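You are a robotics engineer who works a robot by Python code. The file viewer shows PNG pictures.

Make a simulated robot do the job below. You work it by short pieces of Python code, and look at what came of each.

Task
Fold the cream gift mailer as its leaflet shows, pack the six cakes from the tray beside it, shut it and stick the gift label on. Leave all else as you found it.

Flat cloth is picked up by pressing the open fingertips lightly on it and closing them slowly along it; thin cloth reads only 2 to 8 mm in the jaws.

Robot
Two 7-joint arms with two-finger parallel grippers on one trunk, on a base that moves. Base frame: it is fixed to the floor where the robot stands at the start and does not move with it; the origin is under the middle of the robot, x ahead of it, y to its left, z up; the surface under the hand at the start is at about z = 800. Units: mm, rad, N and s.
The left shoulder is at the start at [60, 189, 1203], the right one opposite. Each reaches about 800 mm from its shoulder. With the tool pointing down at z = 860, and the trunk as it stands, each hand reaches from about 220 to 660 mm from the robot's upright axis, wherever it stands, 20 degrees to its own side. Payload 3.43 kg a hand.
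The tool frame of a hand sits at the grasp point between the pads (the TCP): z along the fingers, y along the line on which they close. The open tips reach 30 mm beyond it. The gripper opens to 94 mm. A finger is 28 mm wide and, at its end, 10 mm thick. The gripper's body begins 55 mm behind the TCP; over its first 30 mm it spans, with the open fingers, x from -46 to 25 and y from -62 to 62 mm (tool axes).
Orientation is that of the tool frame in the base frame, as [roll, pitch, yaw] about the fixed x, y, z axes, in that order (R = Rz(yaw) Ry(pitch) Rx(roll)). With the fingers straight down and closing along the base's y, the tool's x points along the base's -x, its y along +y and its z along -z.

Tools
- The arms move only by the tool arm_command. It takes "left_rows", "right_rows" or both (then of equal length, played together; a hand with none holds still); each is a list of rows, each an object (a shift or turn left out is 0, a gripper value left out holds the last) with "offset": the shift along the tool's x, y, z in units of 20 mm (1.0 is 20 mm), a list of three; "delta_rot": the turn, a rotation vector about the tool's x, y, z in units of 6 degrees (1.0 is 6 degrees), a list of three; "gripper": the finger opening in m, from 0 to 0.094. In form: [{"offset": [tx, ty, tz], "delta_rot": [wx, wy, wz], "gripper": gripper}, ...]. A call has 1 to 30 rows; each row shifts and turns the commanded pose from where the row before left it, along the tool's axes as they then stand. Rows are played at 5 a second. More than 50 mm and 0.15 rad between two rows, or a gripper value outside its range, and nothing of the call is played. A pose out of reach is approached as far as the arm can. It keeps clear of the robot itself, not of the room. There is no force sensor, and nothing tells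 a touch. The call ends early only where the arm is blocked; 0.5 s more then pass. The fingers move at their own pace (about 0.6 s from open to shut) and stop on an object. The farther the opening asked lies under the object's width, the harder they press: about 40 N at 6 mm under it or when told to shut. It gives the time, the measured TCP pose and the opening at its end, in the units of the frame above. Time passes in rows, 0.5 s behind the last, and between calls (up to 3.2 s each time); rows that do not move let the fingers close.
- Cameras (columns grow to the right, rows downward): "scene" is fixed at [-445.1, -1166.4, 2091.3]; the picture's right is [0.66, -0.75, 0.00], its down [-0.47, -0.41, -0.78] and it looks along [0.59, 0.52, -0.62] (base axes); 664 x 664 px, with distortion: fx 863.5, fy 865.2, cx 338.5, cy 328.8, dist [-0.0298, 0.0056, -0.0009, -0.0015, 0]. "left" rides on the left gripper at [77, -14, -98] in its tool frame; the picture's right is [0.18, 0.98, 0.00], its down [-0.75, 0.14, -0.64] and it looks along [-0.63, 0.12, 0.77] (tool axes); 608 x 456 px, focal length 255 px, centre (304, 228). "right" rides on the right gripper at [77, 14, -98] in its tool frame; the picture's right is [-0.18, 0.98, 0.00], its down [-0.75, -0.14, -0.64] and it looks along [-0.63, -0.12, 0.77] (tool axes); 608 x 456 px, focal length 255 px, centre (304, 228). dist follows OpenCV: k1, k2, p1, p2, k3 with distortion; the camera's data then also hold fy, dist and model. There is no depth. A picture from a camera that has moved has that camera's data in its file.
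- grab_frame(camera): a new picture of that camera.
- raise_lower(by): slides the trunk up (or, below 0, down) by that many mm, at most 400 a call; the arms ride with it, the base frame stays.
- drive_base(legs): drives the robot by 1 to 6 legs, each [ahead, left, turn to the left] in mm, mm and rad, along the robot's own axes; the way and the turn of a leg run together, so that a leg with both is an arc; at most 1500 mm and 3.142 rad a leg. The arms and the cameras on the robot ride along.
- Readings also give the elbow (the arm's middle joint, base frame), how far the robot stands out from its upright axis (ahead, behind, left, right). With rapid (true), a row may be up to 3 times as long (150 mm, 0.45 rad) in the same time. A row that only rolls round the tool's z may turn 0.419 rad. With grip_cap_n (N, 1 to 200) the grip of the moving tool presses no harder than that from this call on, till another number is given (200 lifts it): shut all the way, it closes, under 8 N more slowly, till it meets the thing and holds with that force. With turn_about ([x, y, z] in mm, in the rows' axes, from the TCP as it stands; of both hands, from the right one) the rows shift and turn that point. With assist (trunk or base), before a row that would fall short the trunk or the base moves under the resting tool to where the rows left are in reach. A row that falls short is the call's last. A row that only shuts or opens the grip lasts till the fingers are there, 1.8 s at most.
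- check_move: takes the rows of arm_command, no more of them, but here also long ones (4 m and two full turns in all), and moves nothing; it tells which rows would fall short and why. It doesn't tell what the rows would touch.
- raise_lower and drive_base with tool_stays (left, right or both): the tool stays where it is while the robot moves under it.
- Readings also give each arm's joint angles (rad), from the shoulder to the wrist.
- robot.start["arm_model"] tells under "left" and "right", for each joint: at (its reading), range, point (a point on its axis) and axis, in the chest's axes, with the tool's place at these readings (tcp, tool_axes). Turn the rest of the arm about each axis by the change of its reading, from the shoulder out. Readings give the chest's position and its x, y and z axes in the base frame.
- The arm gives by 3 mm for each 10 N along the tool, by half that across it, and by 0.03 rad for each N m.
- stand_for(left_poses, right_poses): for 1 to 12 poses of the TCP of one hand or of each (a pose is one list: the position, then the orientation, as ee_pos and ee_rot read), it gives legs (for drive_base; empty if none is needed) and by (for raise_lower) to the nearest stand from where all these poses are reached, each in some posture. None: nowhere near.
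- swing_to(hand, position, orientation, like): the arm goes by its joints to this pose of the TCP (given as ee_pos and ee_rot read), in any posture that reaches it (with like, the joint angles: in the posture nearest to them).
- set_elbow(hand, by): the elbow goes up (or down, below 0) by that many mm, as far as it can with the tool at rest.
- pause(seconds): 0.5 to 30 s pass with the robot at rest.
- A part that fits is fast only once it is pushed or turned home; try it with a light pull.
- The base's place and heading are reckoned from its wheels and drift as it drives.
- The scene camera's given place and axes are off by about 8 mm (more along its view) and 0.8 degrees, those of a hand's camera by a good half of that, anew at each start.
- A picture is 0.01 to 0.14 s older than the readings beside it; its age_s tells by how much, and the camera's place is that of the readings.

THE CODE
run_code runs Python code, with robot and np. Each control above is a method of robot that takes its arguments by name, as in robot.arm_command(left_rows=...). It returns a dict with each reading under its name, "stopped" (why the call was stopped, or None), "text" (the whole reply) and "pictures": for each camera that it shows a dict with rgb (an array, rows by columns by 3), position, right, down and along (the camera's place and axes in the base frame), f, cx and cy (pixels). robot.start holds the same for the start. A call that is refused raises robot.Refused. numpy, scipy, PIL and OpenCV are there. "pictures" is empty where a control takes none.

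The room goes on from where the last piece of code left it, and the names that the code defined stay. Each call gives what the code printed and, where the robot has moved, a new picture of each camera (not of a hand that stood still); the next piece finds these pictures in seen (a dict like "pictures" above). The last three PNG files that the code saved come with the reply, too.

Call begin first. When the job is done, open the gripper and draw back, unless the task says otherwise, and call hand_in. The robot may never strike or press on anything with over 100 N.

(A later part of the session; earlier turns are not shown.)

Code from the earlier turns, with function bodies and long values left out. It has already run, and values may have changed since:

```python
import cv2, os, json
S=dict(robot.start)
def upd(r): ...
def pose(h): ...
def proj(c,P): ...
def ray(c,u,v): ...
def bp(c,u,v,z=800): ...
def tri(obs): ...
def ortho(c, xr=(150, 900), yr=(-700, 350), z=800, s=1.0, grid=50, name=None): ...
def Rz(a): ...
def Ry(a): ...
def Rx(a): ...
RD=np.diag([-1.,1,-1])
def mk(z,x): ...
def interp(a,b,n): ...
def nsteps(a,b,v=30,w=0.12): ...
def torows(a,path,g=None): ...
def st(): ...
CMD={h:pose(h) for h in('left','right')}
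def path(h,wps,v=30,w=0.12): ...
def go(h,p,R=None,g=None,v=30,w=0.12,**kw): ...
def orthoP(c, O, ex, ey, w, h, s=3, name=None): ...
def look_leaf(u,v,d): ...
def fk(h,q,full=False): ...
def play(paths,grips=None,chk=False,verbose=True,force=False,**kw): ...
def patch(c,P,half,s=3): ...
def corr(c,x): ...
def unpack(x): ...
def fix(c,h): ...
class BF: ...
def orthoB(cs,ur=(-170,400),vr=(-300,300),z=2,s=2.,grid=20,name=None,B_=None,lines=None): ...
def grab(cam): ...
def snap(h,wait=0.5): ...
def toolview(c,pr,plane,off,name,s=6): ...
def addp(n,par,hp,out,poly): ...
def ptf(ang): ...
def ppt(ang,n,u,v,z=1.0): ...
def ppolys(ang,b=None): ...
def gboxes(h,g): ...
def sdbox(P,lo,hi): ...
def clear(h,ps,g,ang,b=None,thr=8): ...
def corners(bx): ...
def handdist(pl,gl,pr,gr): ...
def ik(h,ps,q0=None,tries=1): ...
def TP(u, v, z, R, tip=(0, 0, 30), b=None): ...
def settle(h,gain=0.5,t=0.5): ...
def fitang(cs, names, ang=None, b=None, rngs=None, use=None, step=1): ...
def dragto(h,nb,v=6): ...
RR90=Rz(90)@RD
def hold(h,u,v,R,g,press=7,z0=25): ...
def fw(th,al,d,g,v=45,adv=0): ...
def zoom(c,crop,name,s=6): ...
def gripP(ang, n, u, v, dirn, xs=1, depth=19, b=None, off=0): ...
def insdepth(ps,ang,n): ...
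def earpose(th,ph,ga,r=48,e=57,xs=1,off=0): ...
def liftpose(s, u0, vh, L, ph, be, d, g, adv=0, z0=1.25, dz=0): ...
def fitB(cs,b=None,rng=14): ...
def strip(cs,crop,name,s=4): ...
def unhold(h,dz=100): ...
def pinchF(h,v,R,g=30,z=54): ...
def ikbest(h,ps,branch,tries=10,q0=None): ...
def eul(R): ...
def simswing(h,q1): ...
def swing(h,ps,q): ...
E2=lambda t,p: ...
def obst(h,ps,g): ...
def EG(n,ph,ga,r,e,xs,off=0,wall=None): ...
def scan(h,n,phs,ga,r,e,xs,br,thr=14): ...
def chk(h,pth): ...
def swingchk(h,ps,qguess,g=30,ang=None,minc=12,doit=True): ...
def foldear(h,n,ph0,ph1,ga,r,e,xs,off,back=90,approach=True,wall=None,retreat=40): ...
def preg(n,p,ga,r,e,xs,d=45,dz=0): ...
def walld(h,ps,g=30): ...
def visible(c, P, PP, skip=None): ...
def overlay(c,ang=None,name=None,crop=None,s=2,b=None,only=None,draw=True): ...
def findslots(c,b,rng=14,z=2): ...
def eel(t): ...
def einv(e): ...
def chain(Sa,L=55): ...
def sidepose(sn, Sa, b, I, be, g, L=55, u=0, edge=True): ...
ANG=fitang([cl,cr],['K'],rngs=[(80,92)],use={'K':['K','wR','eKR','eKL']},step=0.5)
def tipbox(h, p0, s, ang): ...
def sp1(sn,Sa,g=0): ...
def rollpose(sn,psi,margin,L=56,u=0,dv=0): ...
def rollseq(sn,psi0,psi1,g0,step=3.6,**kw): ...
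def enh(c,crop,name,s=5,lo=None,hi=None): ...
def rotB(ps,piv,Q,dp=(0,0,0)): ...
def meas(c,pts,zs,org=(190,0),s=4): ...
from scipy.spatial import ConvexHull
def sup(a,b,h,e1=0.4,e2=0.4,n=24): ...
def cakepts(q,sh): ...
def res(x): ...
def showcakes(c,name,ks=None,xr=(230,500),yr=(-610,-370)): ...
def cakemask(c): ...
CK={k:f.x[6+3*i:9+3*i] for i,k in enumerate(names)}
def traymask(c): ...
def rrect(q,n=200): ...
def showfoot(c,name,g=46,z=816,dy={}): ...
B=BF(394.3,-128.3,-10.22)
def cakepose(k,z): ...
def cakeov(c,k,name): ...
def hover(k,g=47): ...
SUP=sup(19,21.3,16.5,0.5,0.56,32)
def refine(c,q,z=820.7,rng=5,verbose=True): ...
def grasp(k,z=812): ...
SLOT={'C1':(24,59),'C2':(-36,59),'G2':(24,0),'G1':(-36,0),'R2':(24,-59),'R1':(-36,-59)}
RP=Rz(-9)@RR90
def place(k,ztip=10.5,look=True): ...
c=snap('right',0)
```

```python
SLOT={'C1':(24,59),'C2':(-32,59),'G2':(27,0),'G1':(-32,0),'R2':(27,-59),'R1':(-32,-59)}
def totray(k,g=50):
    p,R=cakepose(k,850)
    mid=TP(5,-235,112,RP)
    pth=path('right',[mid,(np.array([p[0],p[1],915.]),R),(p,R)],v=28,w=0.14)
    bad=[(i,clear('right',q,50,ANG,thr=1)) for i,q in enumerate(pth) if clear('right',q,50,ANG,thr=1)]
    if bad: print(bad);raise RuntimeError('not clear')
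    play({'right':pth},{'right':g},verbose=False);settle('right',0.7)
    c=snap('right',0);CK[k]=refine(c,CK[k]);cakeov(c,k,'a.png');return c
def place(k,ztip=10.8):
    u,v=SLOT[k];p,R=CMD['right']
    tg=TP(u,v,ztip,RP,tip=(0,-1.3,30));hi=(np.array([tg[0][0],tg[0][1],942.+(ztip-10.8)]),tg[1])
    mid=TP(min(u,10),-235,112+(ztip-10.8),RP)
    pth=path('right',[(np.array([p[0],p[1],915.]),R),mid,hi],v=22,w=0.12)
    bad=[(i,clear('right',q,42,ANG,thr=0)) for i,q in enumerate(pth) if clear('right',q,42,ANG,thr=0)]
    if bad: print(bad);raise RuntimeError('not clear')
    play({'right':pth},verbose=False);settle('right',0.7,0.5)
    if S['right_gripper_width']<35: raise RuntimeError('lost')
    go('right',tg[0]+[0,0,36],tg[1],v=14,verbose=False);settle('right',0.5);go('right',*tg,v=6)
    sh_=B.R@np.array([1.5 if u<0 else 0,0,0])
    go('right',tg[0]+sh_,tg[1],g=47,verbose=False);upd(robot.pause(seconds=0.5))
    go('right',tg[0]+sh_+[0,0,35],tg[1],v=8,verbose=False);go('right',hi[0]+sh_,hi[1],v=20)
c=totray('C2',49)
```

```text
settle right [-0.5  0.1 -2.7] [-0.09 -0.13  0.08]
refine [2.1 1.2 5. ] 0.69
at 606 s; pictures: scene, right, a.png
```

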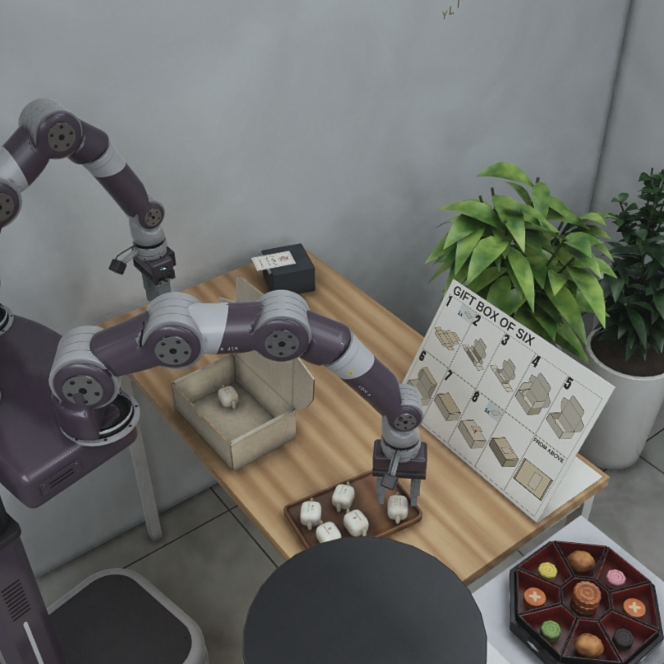

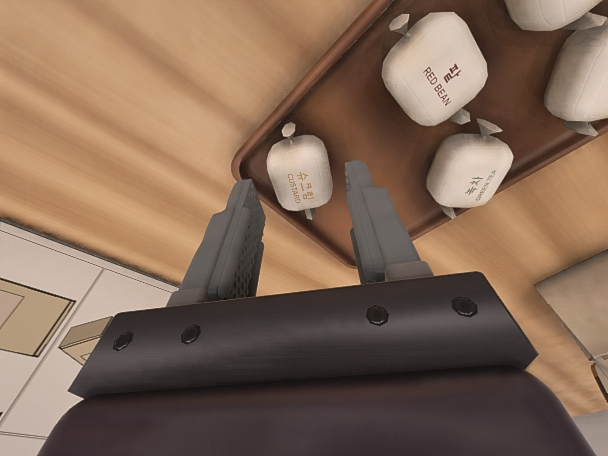

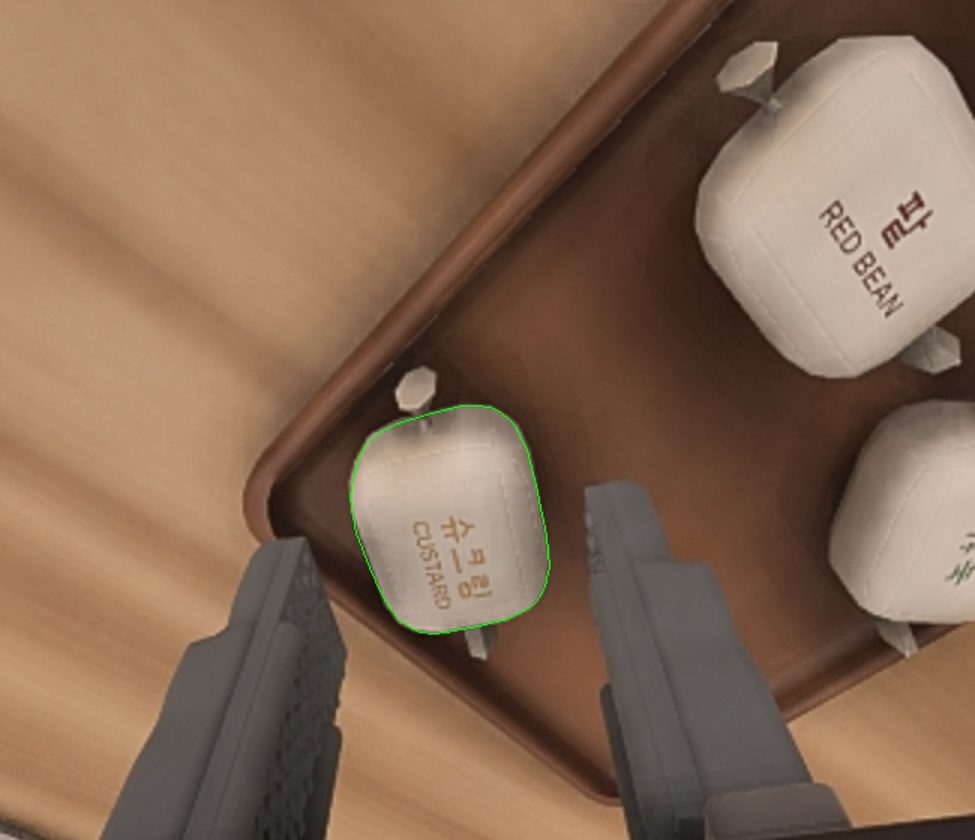

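```python
def twist(c,a,b):
    P=[bp(c,(300+x/1.5)/2-.5,y/1.5/2-.5,821) for x,y in(a,b)];d=P[1]-P[0]
    yaw=(np.degrees(np.arctan2(d[1],d[0]))-90+90)%180-90
    print('twist mid',np.round((P[0]+P[1])/2,1),'len',round(np.linalg.norm(d),1),'yaw',round(yaw,1));return yaw
y=twist(c,(415,388),(481,648));print(CK['C2'])
CK['C2'][2]=(y+CK['C2'][2])/2
def grasp(k,z=812):
    p,R=cakepose(k,845);go('right',p,R,v=6,verbose=False);settle('right',0.5)
    go('right',*cakepose(k,z),v=8)
    go('right',*CMD['right'],g=0,grip_cap_n=7)
    upd(robot.pause(seconds=0.5))
    c=snap('right',0);zoom(c,(220,120,400,280),'a.png',4)
    go('right',CMD['right'][0]+[0,0,25],None,v=6)
    c=snap('right',0.5);zoom(c,(220,120,400,280),'b.png',4)
grasp('C2',818.5)
```

```text
twist mid [ 427.9 -543.1  821. ] len 64.2 yaw -52.3
[ 425.51  -543.92   -48.881]
settle right [1.1 0.3 0.6] [ 0.27 -0.   -0.37]
right at [ 425.  -542.7  847. ] err [ 0.3  0.2 -1.5] [ 0.3 -0.  -0.4] w 49.1
right at [ 424.1 -543.1  849.2] err [-0.6 -0.2  0.7] [0.  0.  0.1] w 37.5
right at [ 425.1 -542.7  873.8] err [0.4 0.2 0.3] [-0.  -0.   0.1] w 37.5
at 612 s; pictures: scene, right, a.png, b.png
```

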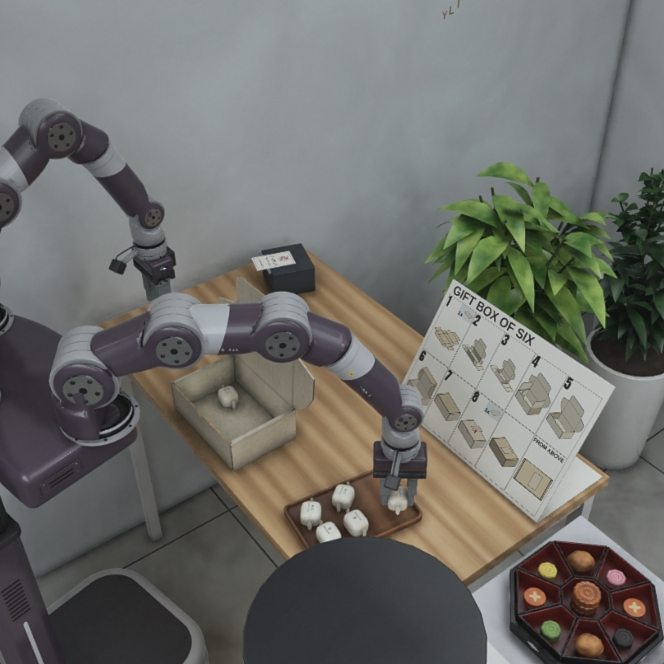

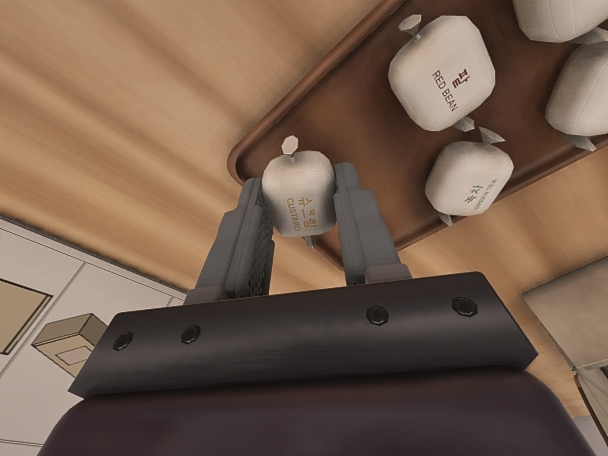

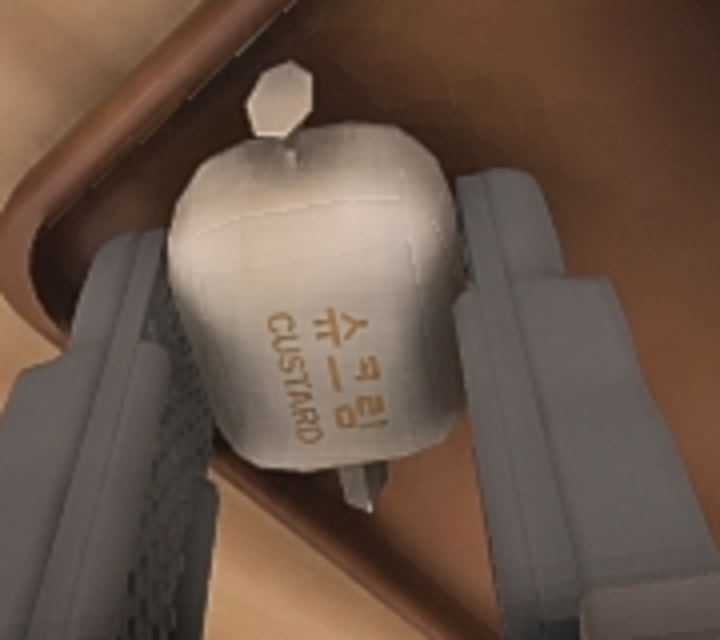

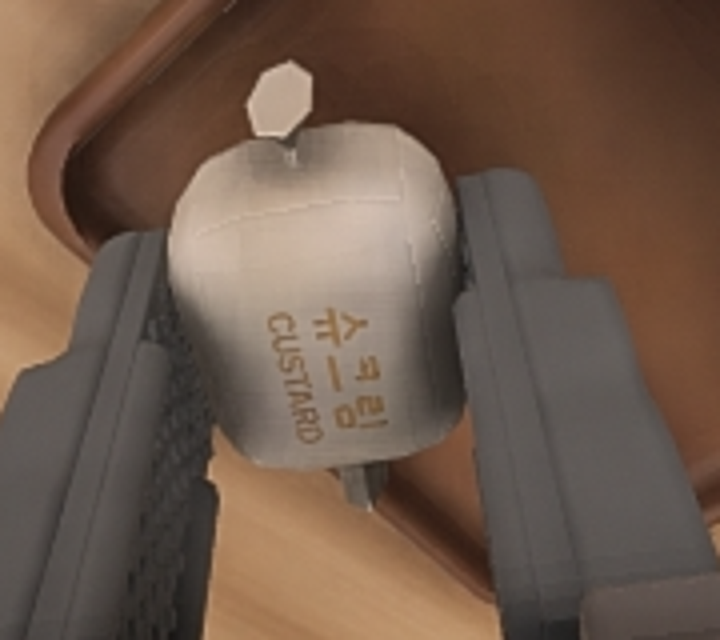

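```python
def place(k,ztip=17.3):
    u,v=SLOT[k];p,R=CMD['right']
    tg=TP(u,v,ztip,RP,tip=(0,-1.3,30));hi=(np.array([tg[0][0],tg[0][1],944.]),tg[1])
    mid=TP(min(u,10),-235,114,RP)
    pth=path('right',[(np.array([p[0],p[1],915.]),R),mid,hi],v=22,w=0.12)
    bad=[(i,clear('right',q,42,ANG,thr=0)) for i,q in enumerate(pth) if clear('right',q,42,ANG,thr=0)]
    if bad: print(bad);raise RuntimeError('not clear')
    play({'right':pth},verbose=False);settle('right',0.7,0.5)
    if S['right_gripper_width']<33: raise RuntimeError('lost')
    go('right',tg[0]+[0,0,38],tg[1],v=14,verbose=False);settle('right',0.5);go('right',*tg,v=6)
    go('right',*tg,g=44.5,verbose=False);upd(robot.pause(seconds=0.5))
    go('right',tg[0]+[0,0,30],tg[1],v=8,verbose=False);go('right',*hi,v=20)
    c=snap('right',0);overlay(c,name='c.png',s=1.4)
place('C2',17.7)
for k in('G1','G2','R1','R2'): CK[k]=CK[k]+[2.3,1,0]
c=totray('G2',48)
```

```text
settle right [-1.1 -0.7  2.2] [ 0.07  0.01 -0.04]
settle right [-0.  -1.4 -1.5] [ 0.07  0.01 -0.04]
right at [371.7 -65.1 847.9] err [-0.3 -1.   0.2] [ 0.1  0.  -0. ] w 37.5
right at [372.1 -65.5 945.5] err [ 0.1 -1.4  1.5] [ 0.2 -0.  -0. ] w 44.5
settle right [-0.6 -1.2 -1.3] [0.01 0.07 0.02]
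refine [-0.9 -0.4  0. ] 0.67
at 631 s; pictures: scene, right, c.png, a.png
```

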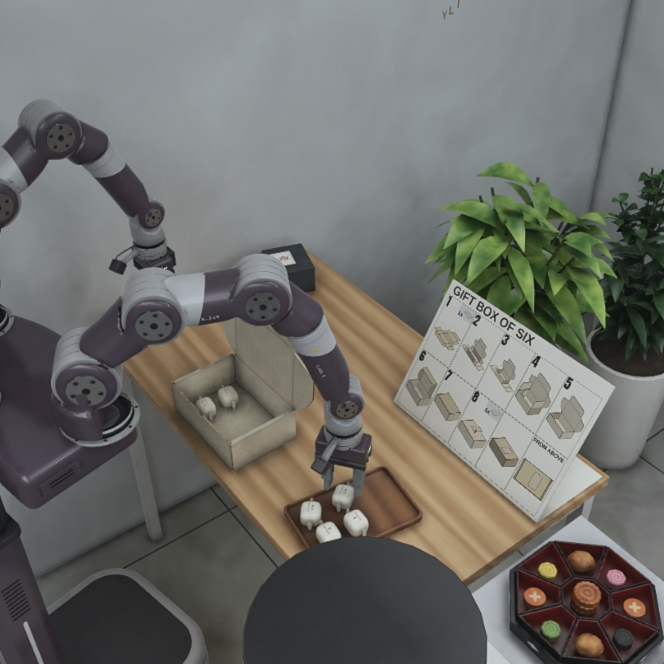

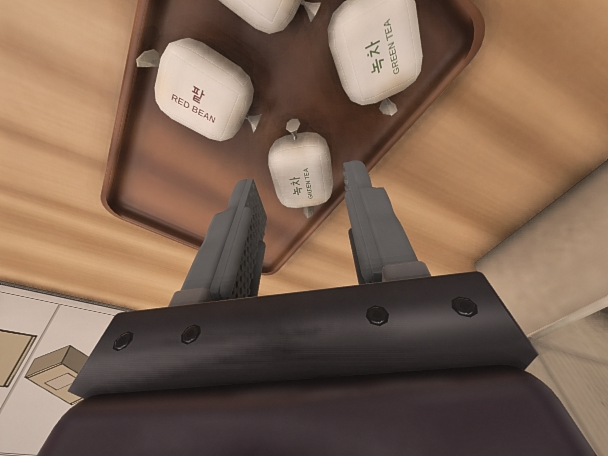

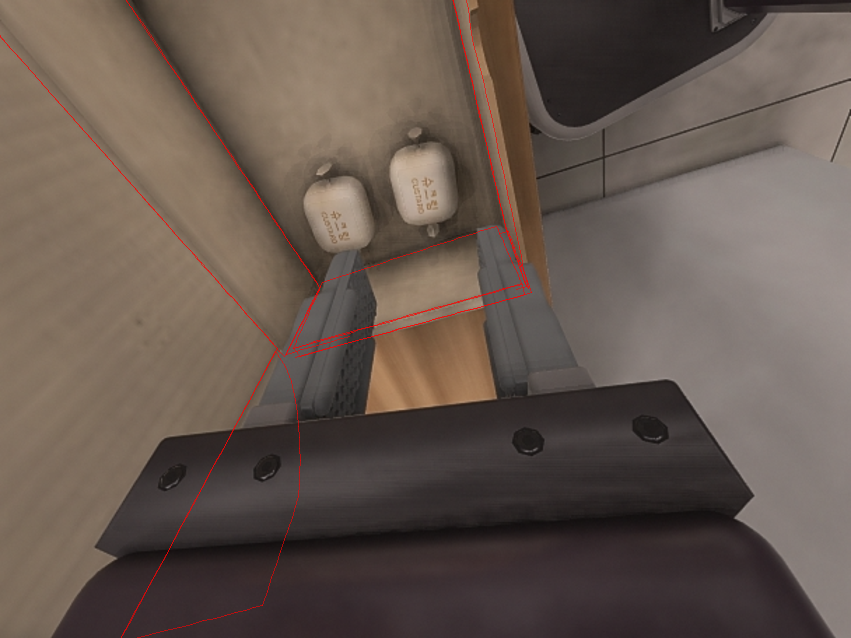

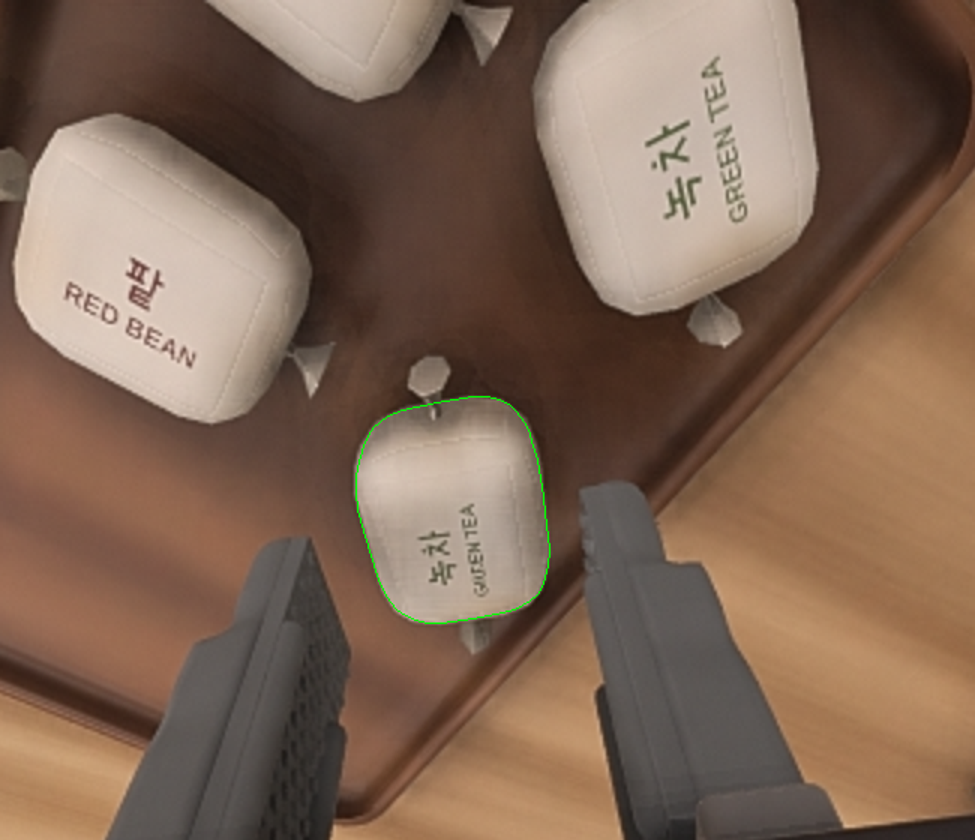

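```python
SLOT.update(G2=(25,0),R2=(25,-59))
grasp('G2',818.5)
assert 35<S['right_gripper_width']<44
place('G2')
c=totray('G1',47)
```

```text
settle right [-0.4  0.3  0.6] [0.01 0.07 0.02]
right at [ 377.1 -448.2  846.5] err [-0.   0.4 -2. ] [0.1 0.2 0. ] w 47.7
right at [ 377.1 -448.6  846.9] err [-0.  -0.  -1.6] [0.1 0.2 0. ] w 37.5
right at [ 377.3 -448.9  873.6] err [ 0.2 -0.3  0.1] [0.1 0.2 0. ] w 37.5
settle right [ 0.3 -0.3  1.6] [-0.07 -0.19 -0.04]
settle right [-1.8  1.1 -0.8] [-0.1   0.07  0.01]
right at [ 418.2 -131.3  845.8] err [ 0.5  1.  -1.5] [-0.1  0.1  0. ] w 37.5
right at [ 417.6 -133.1  942.7] err [-0.1 -0.8 -1.3] [-0.   0.1  0. ] w 44.4
settle right [ 2.7  0.8 -3.5] [ 0.38 -0.06  0.23]
refine [-1.2  0.4  1.2] 0.65
at 655 s; pictures: scene, right, b.png, c.png, a.png
```

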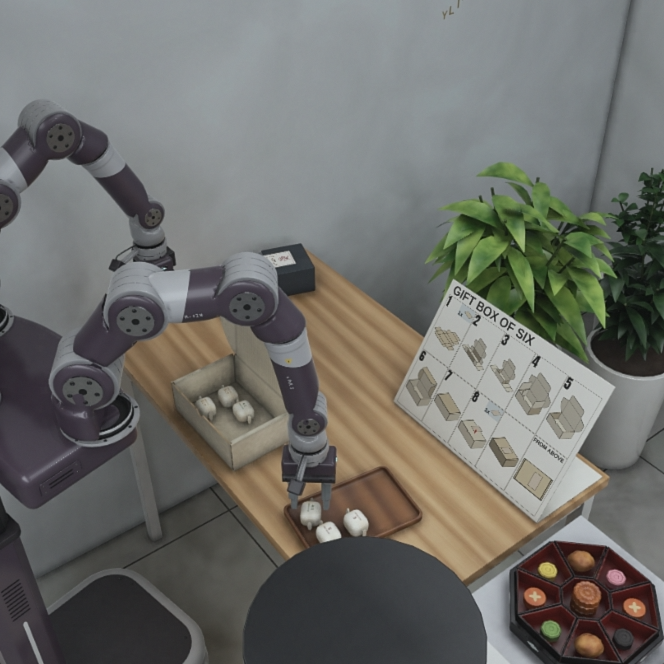

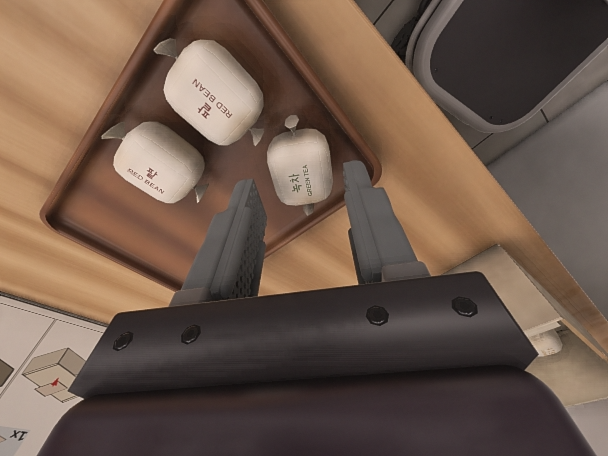

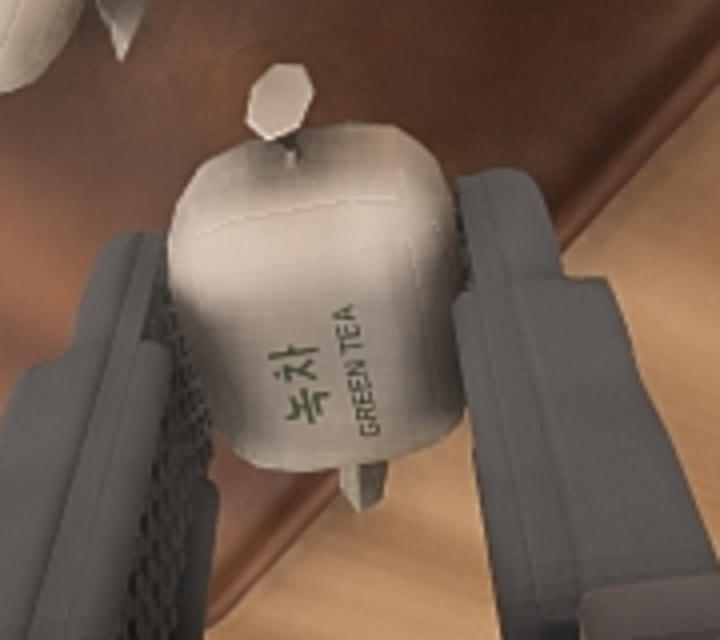

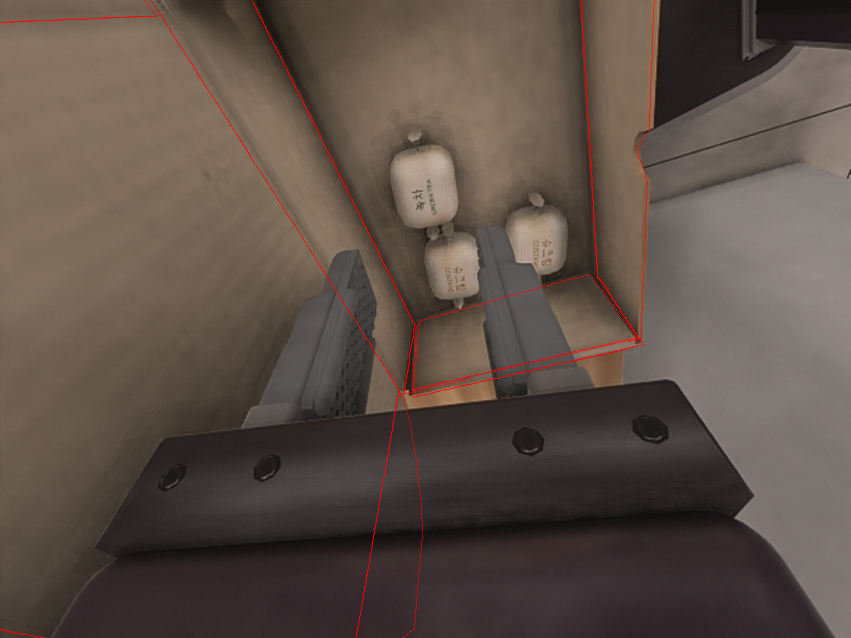

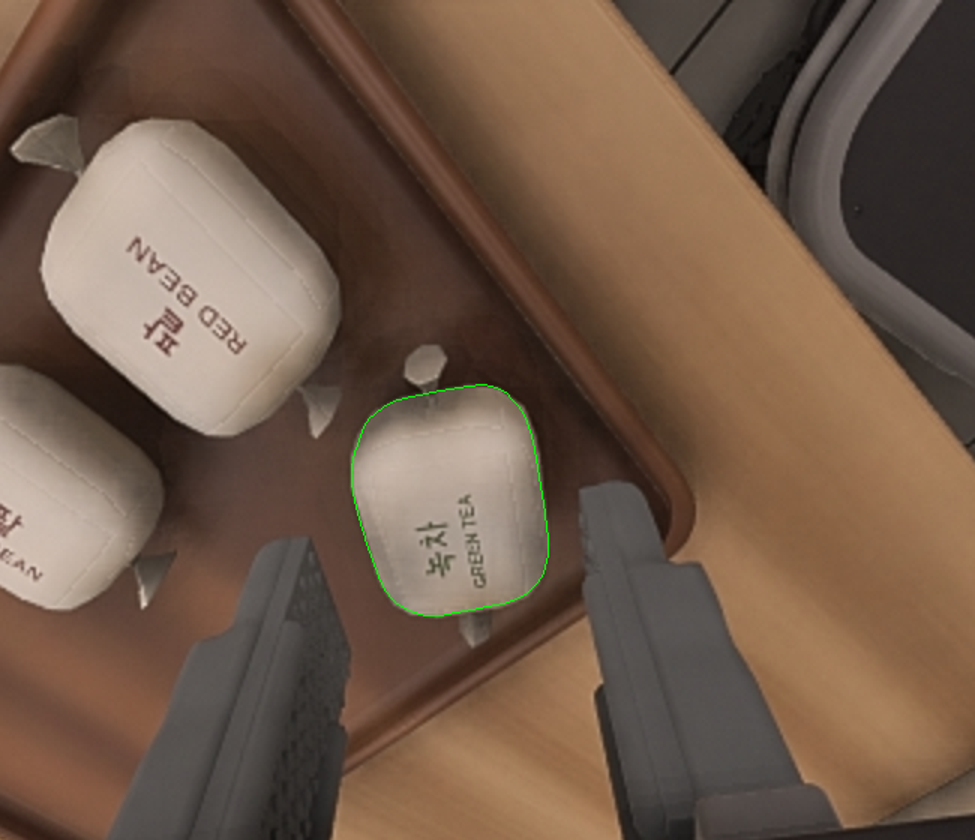

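```python
settle('right',0.7,1.0)
grasp('G1',819)
assert 35<S['right_gripper_width']<44
place('G1',17.7)
c=totray('R2',47)
```

```text
settle right [ 0.8  0.2 -1. ] [ 0.12 -0.02  0.07]
settle right [-1.6  0.1  0.9] [-0.3   0.12  0.06]
right at [ 304.8 -429.4  850.2] err [-0.6 -0.4  1.2] [-0.4  0.2 -0.1] w 47.3
right at [ 304.5 -429.6  850. ] err [-0.9 -0.6  1. ] [0.  0.1 0. ] w 37.6
right at [ 303.3 -430.3  875.2] err [-2.1 -1.3  1.2] [ 0.   0.  -0.1] w 37.6
settle right [-1.4  0.6  0.2] [-0.1  -0.12 -0.21]
settle right [-0.8 -1.7  0.4] [-0.17  0.02 -0.04]
right at [ 361.9 -121.1  847.9] err [0.3 1.1 0.2] [-0.2  0.  -0. ] w 37.6
right at [ 360.7 -119.9  945.2] err [-0.9  2.3  1.2] [-0.2  0.   0. ] w 44.4
settle right [ 0.4  0.8 -0.2] [ 0.18  0.16 -0.01]
refine [0.9 1.7 2.6] 0.7
at 679 s; pictures: scene, right, b.png, c.png, a.png
```

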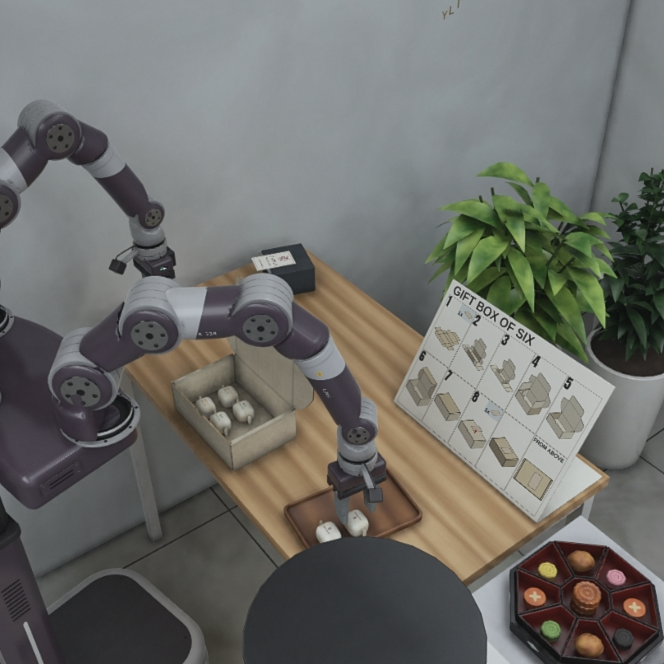

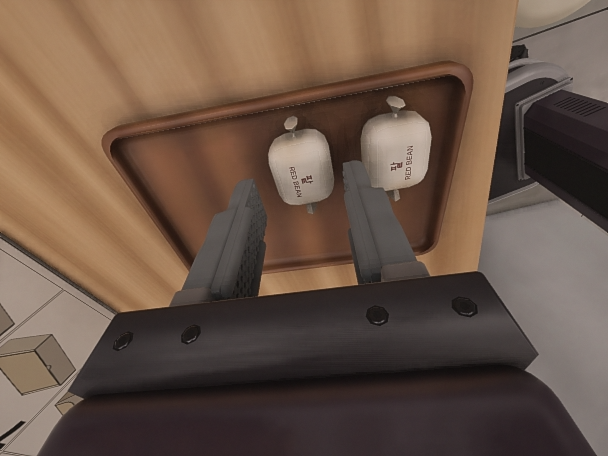

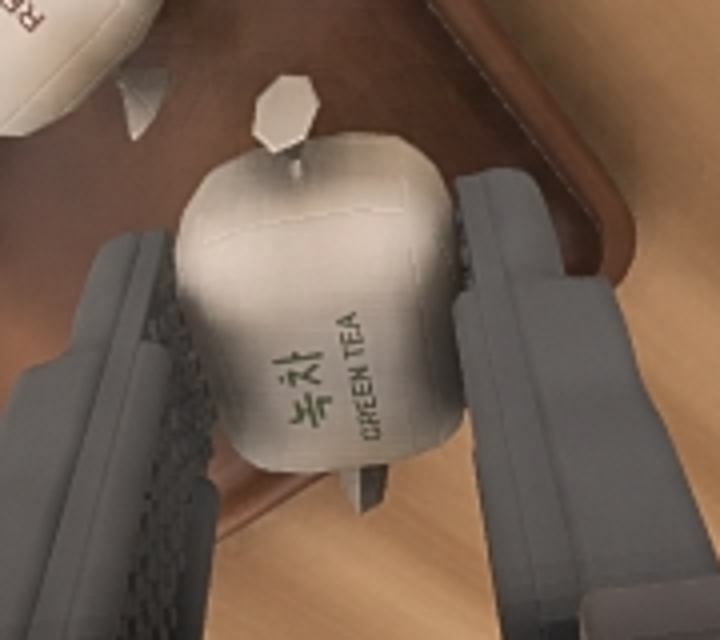

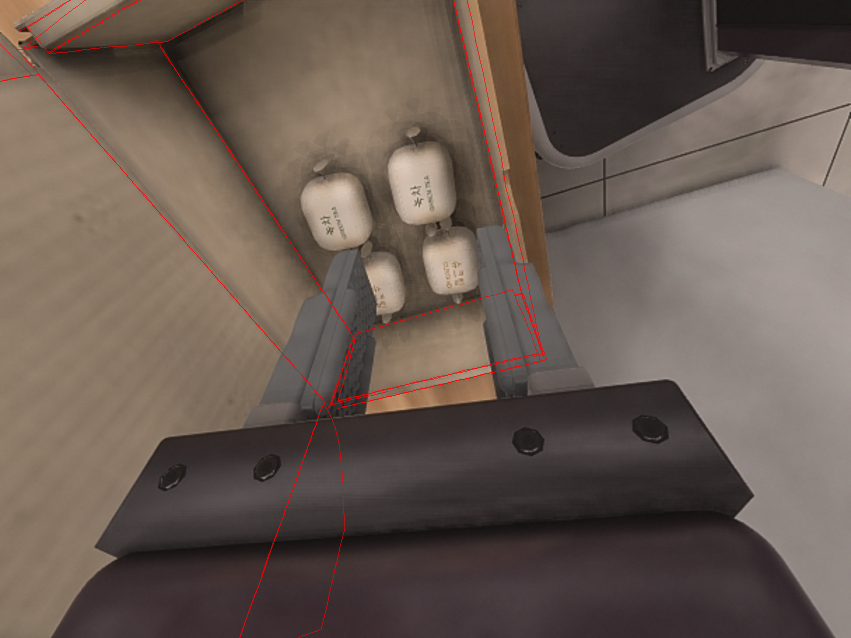

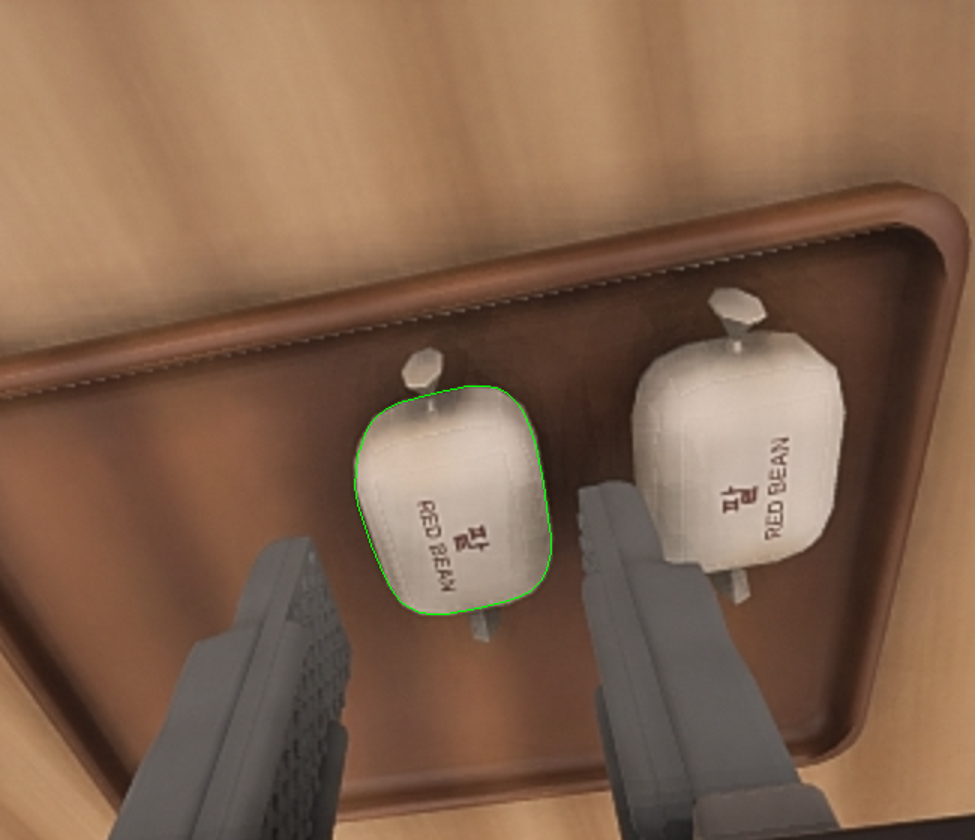

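```python
grasp('R2',818)
assert 35<S['right_gripper_width']<44
place('R2',16.9)
c=totray('R1',47)
```

```text
settle right [-0.3  0.5 -0.2] [-0.03 -0.09 -0.04]
right at [ 346.5 -506.2  847.7] err [ 0.8  0.8 -0.3] [-0.  -0.1 -0. ] w 47.1
right at [ 346.4 -508.   848. ] err [ 0.7 -1.   0. ] [-0.2 -0.2  0.1] w 37.3
right at [ 345.9 -508.   872.6] err [ 0.2 -1.  -0.4] [-0.2 -0.2  0.1] w 37.3
settle right [-2.   0.6 -0.8] [-0.01 -0.21  0.19]
settle right [ 1.6 -2.  -0.2] [ 0.12 -0.01  0.24]
right at [ 407.2 -189.   848.5] err [-0.   1.4  1.6] [-0.   0.2 -0.3] w 37.3
right at [ 406.8 -188.5  944.6] err [-0.4  1.9  0.6] [-0.   0.2 -0.3] w 44.5
settle right [-0.1  0.9  3. ] [0.06 0.2  0.03]
refine [ 0.4 -0.4 -1.2] 0.68
at 703 s; pictures: scene, right, b.png, c.png, a.png
```

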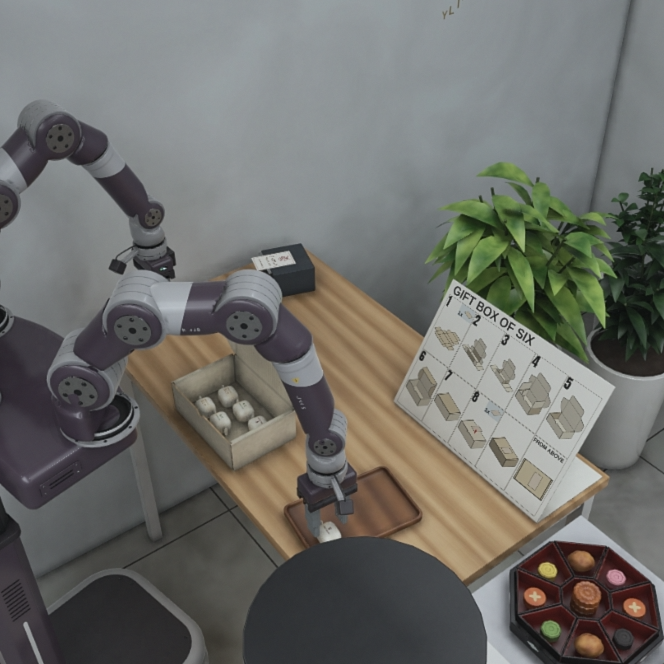

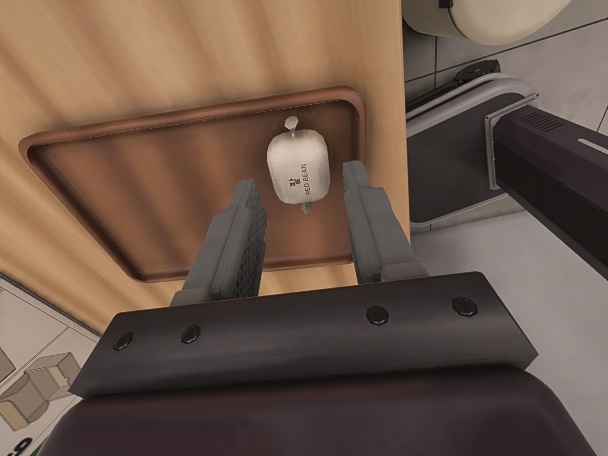

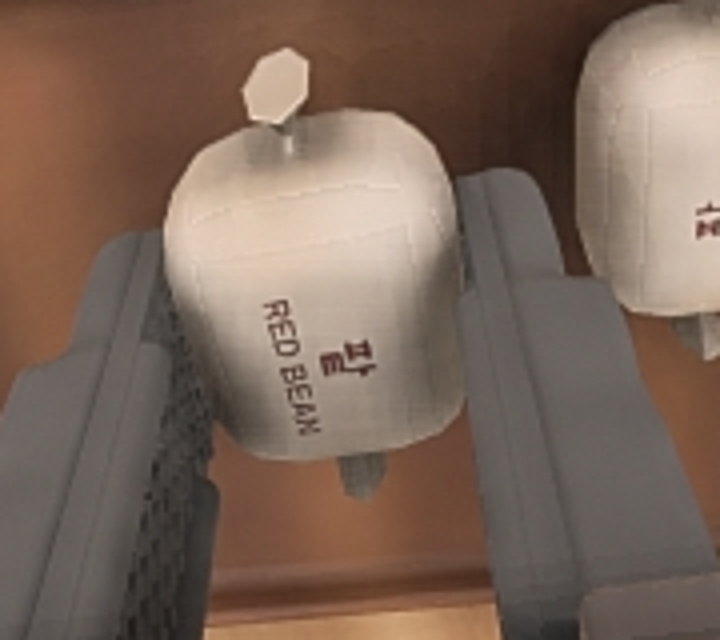

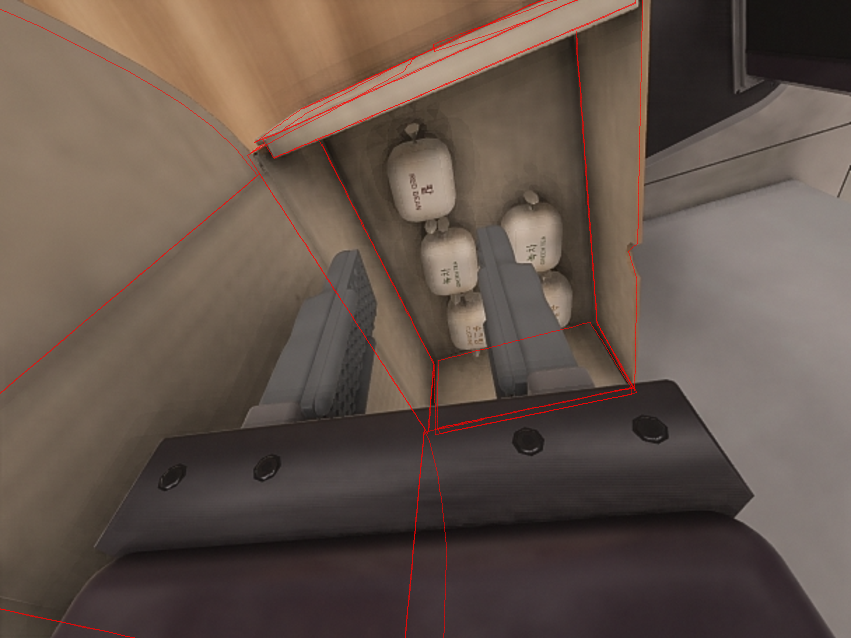

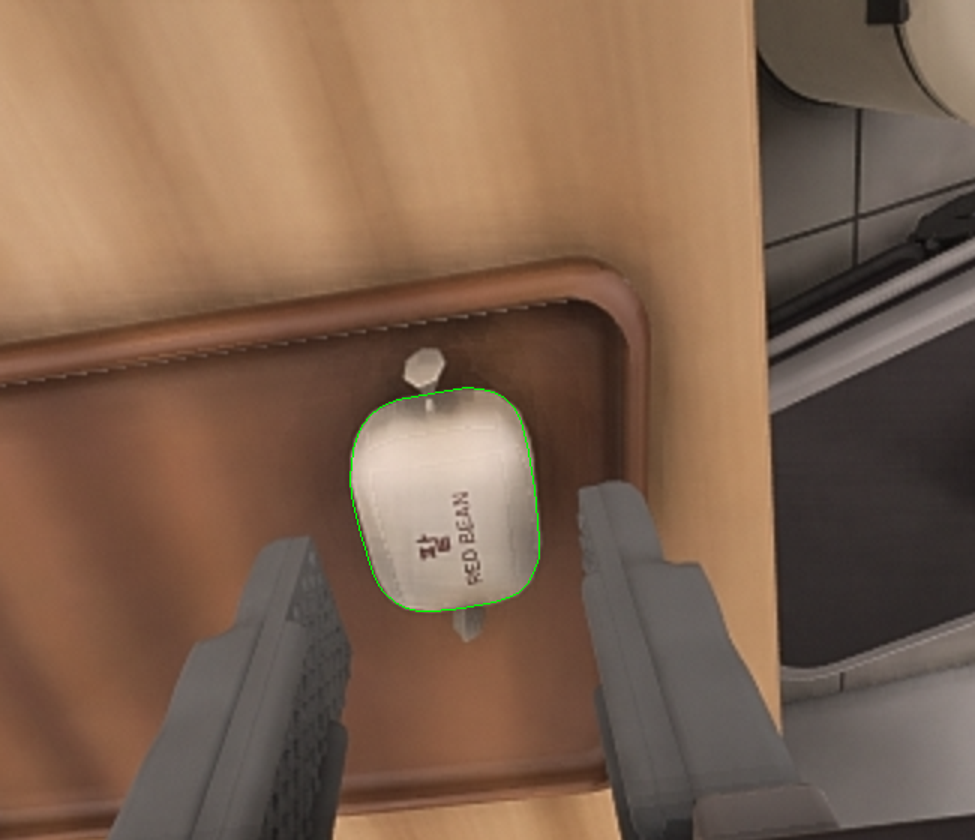

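```python
settle('right',0.7,0.8)
grasp('R1',818.5)
assert 35<S['right_gripper_width']<44
place('R1',17.3)
go('right',*TP(-15,-20,150,RR90),g=90,v=20)
cr=snap('right');overlay(cr,name='a.png',s=2)
```

```text
settle right [-0.   0.3  0.8] [0.02 0.06 0.01]
settle right [-0.3  0.1 -0.5] [-0.19  0.16 -0.44]
right at [ 290.  -490.5  847.2] err [-0.7 -1.  -1.3] [-0.1  0.2  0.1] w 46.9
right at [ 289.9 -490.1  847. ] err [-0.8 -0.6 -1.5] [-0.2  0.2  0.1] w 37.4
right at [ 289.5 -488.9  871. ] err [-1.2  0.6 -2.5] [-0.2  0.1  0.1] w 37.4
settle right [ 0.1  1.2 -3. ] [-0.16 -0.28  0.19]
settle right [-1.6 -1.   0.7] [ 0.03  0.09 -0.16]
right at [ 351.1 -179.8  845.1] err [-0.   0.5 -2.2] [ 0.   0.1 -0.2] w 37.4
right at [ 350.2 -181.4  945.6] err [-0.9 -1.1  1.6] [ 0.   0.1 -0.2] w 44.5
right at [ 375.5 -144.7  981.7] err [-0.5  0.6  1.7] [-0.1 -0.2  0.1] w 90.3
at 724 s; pictures: scene, right, b.png, c.png, a.png
```

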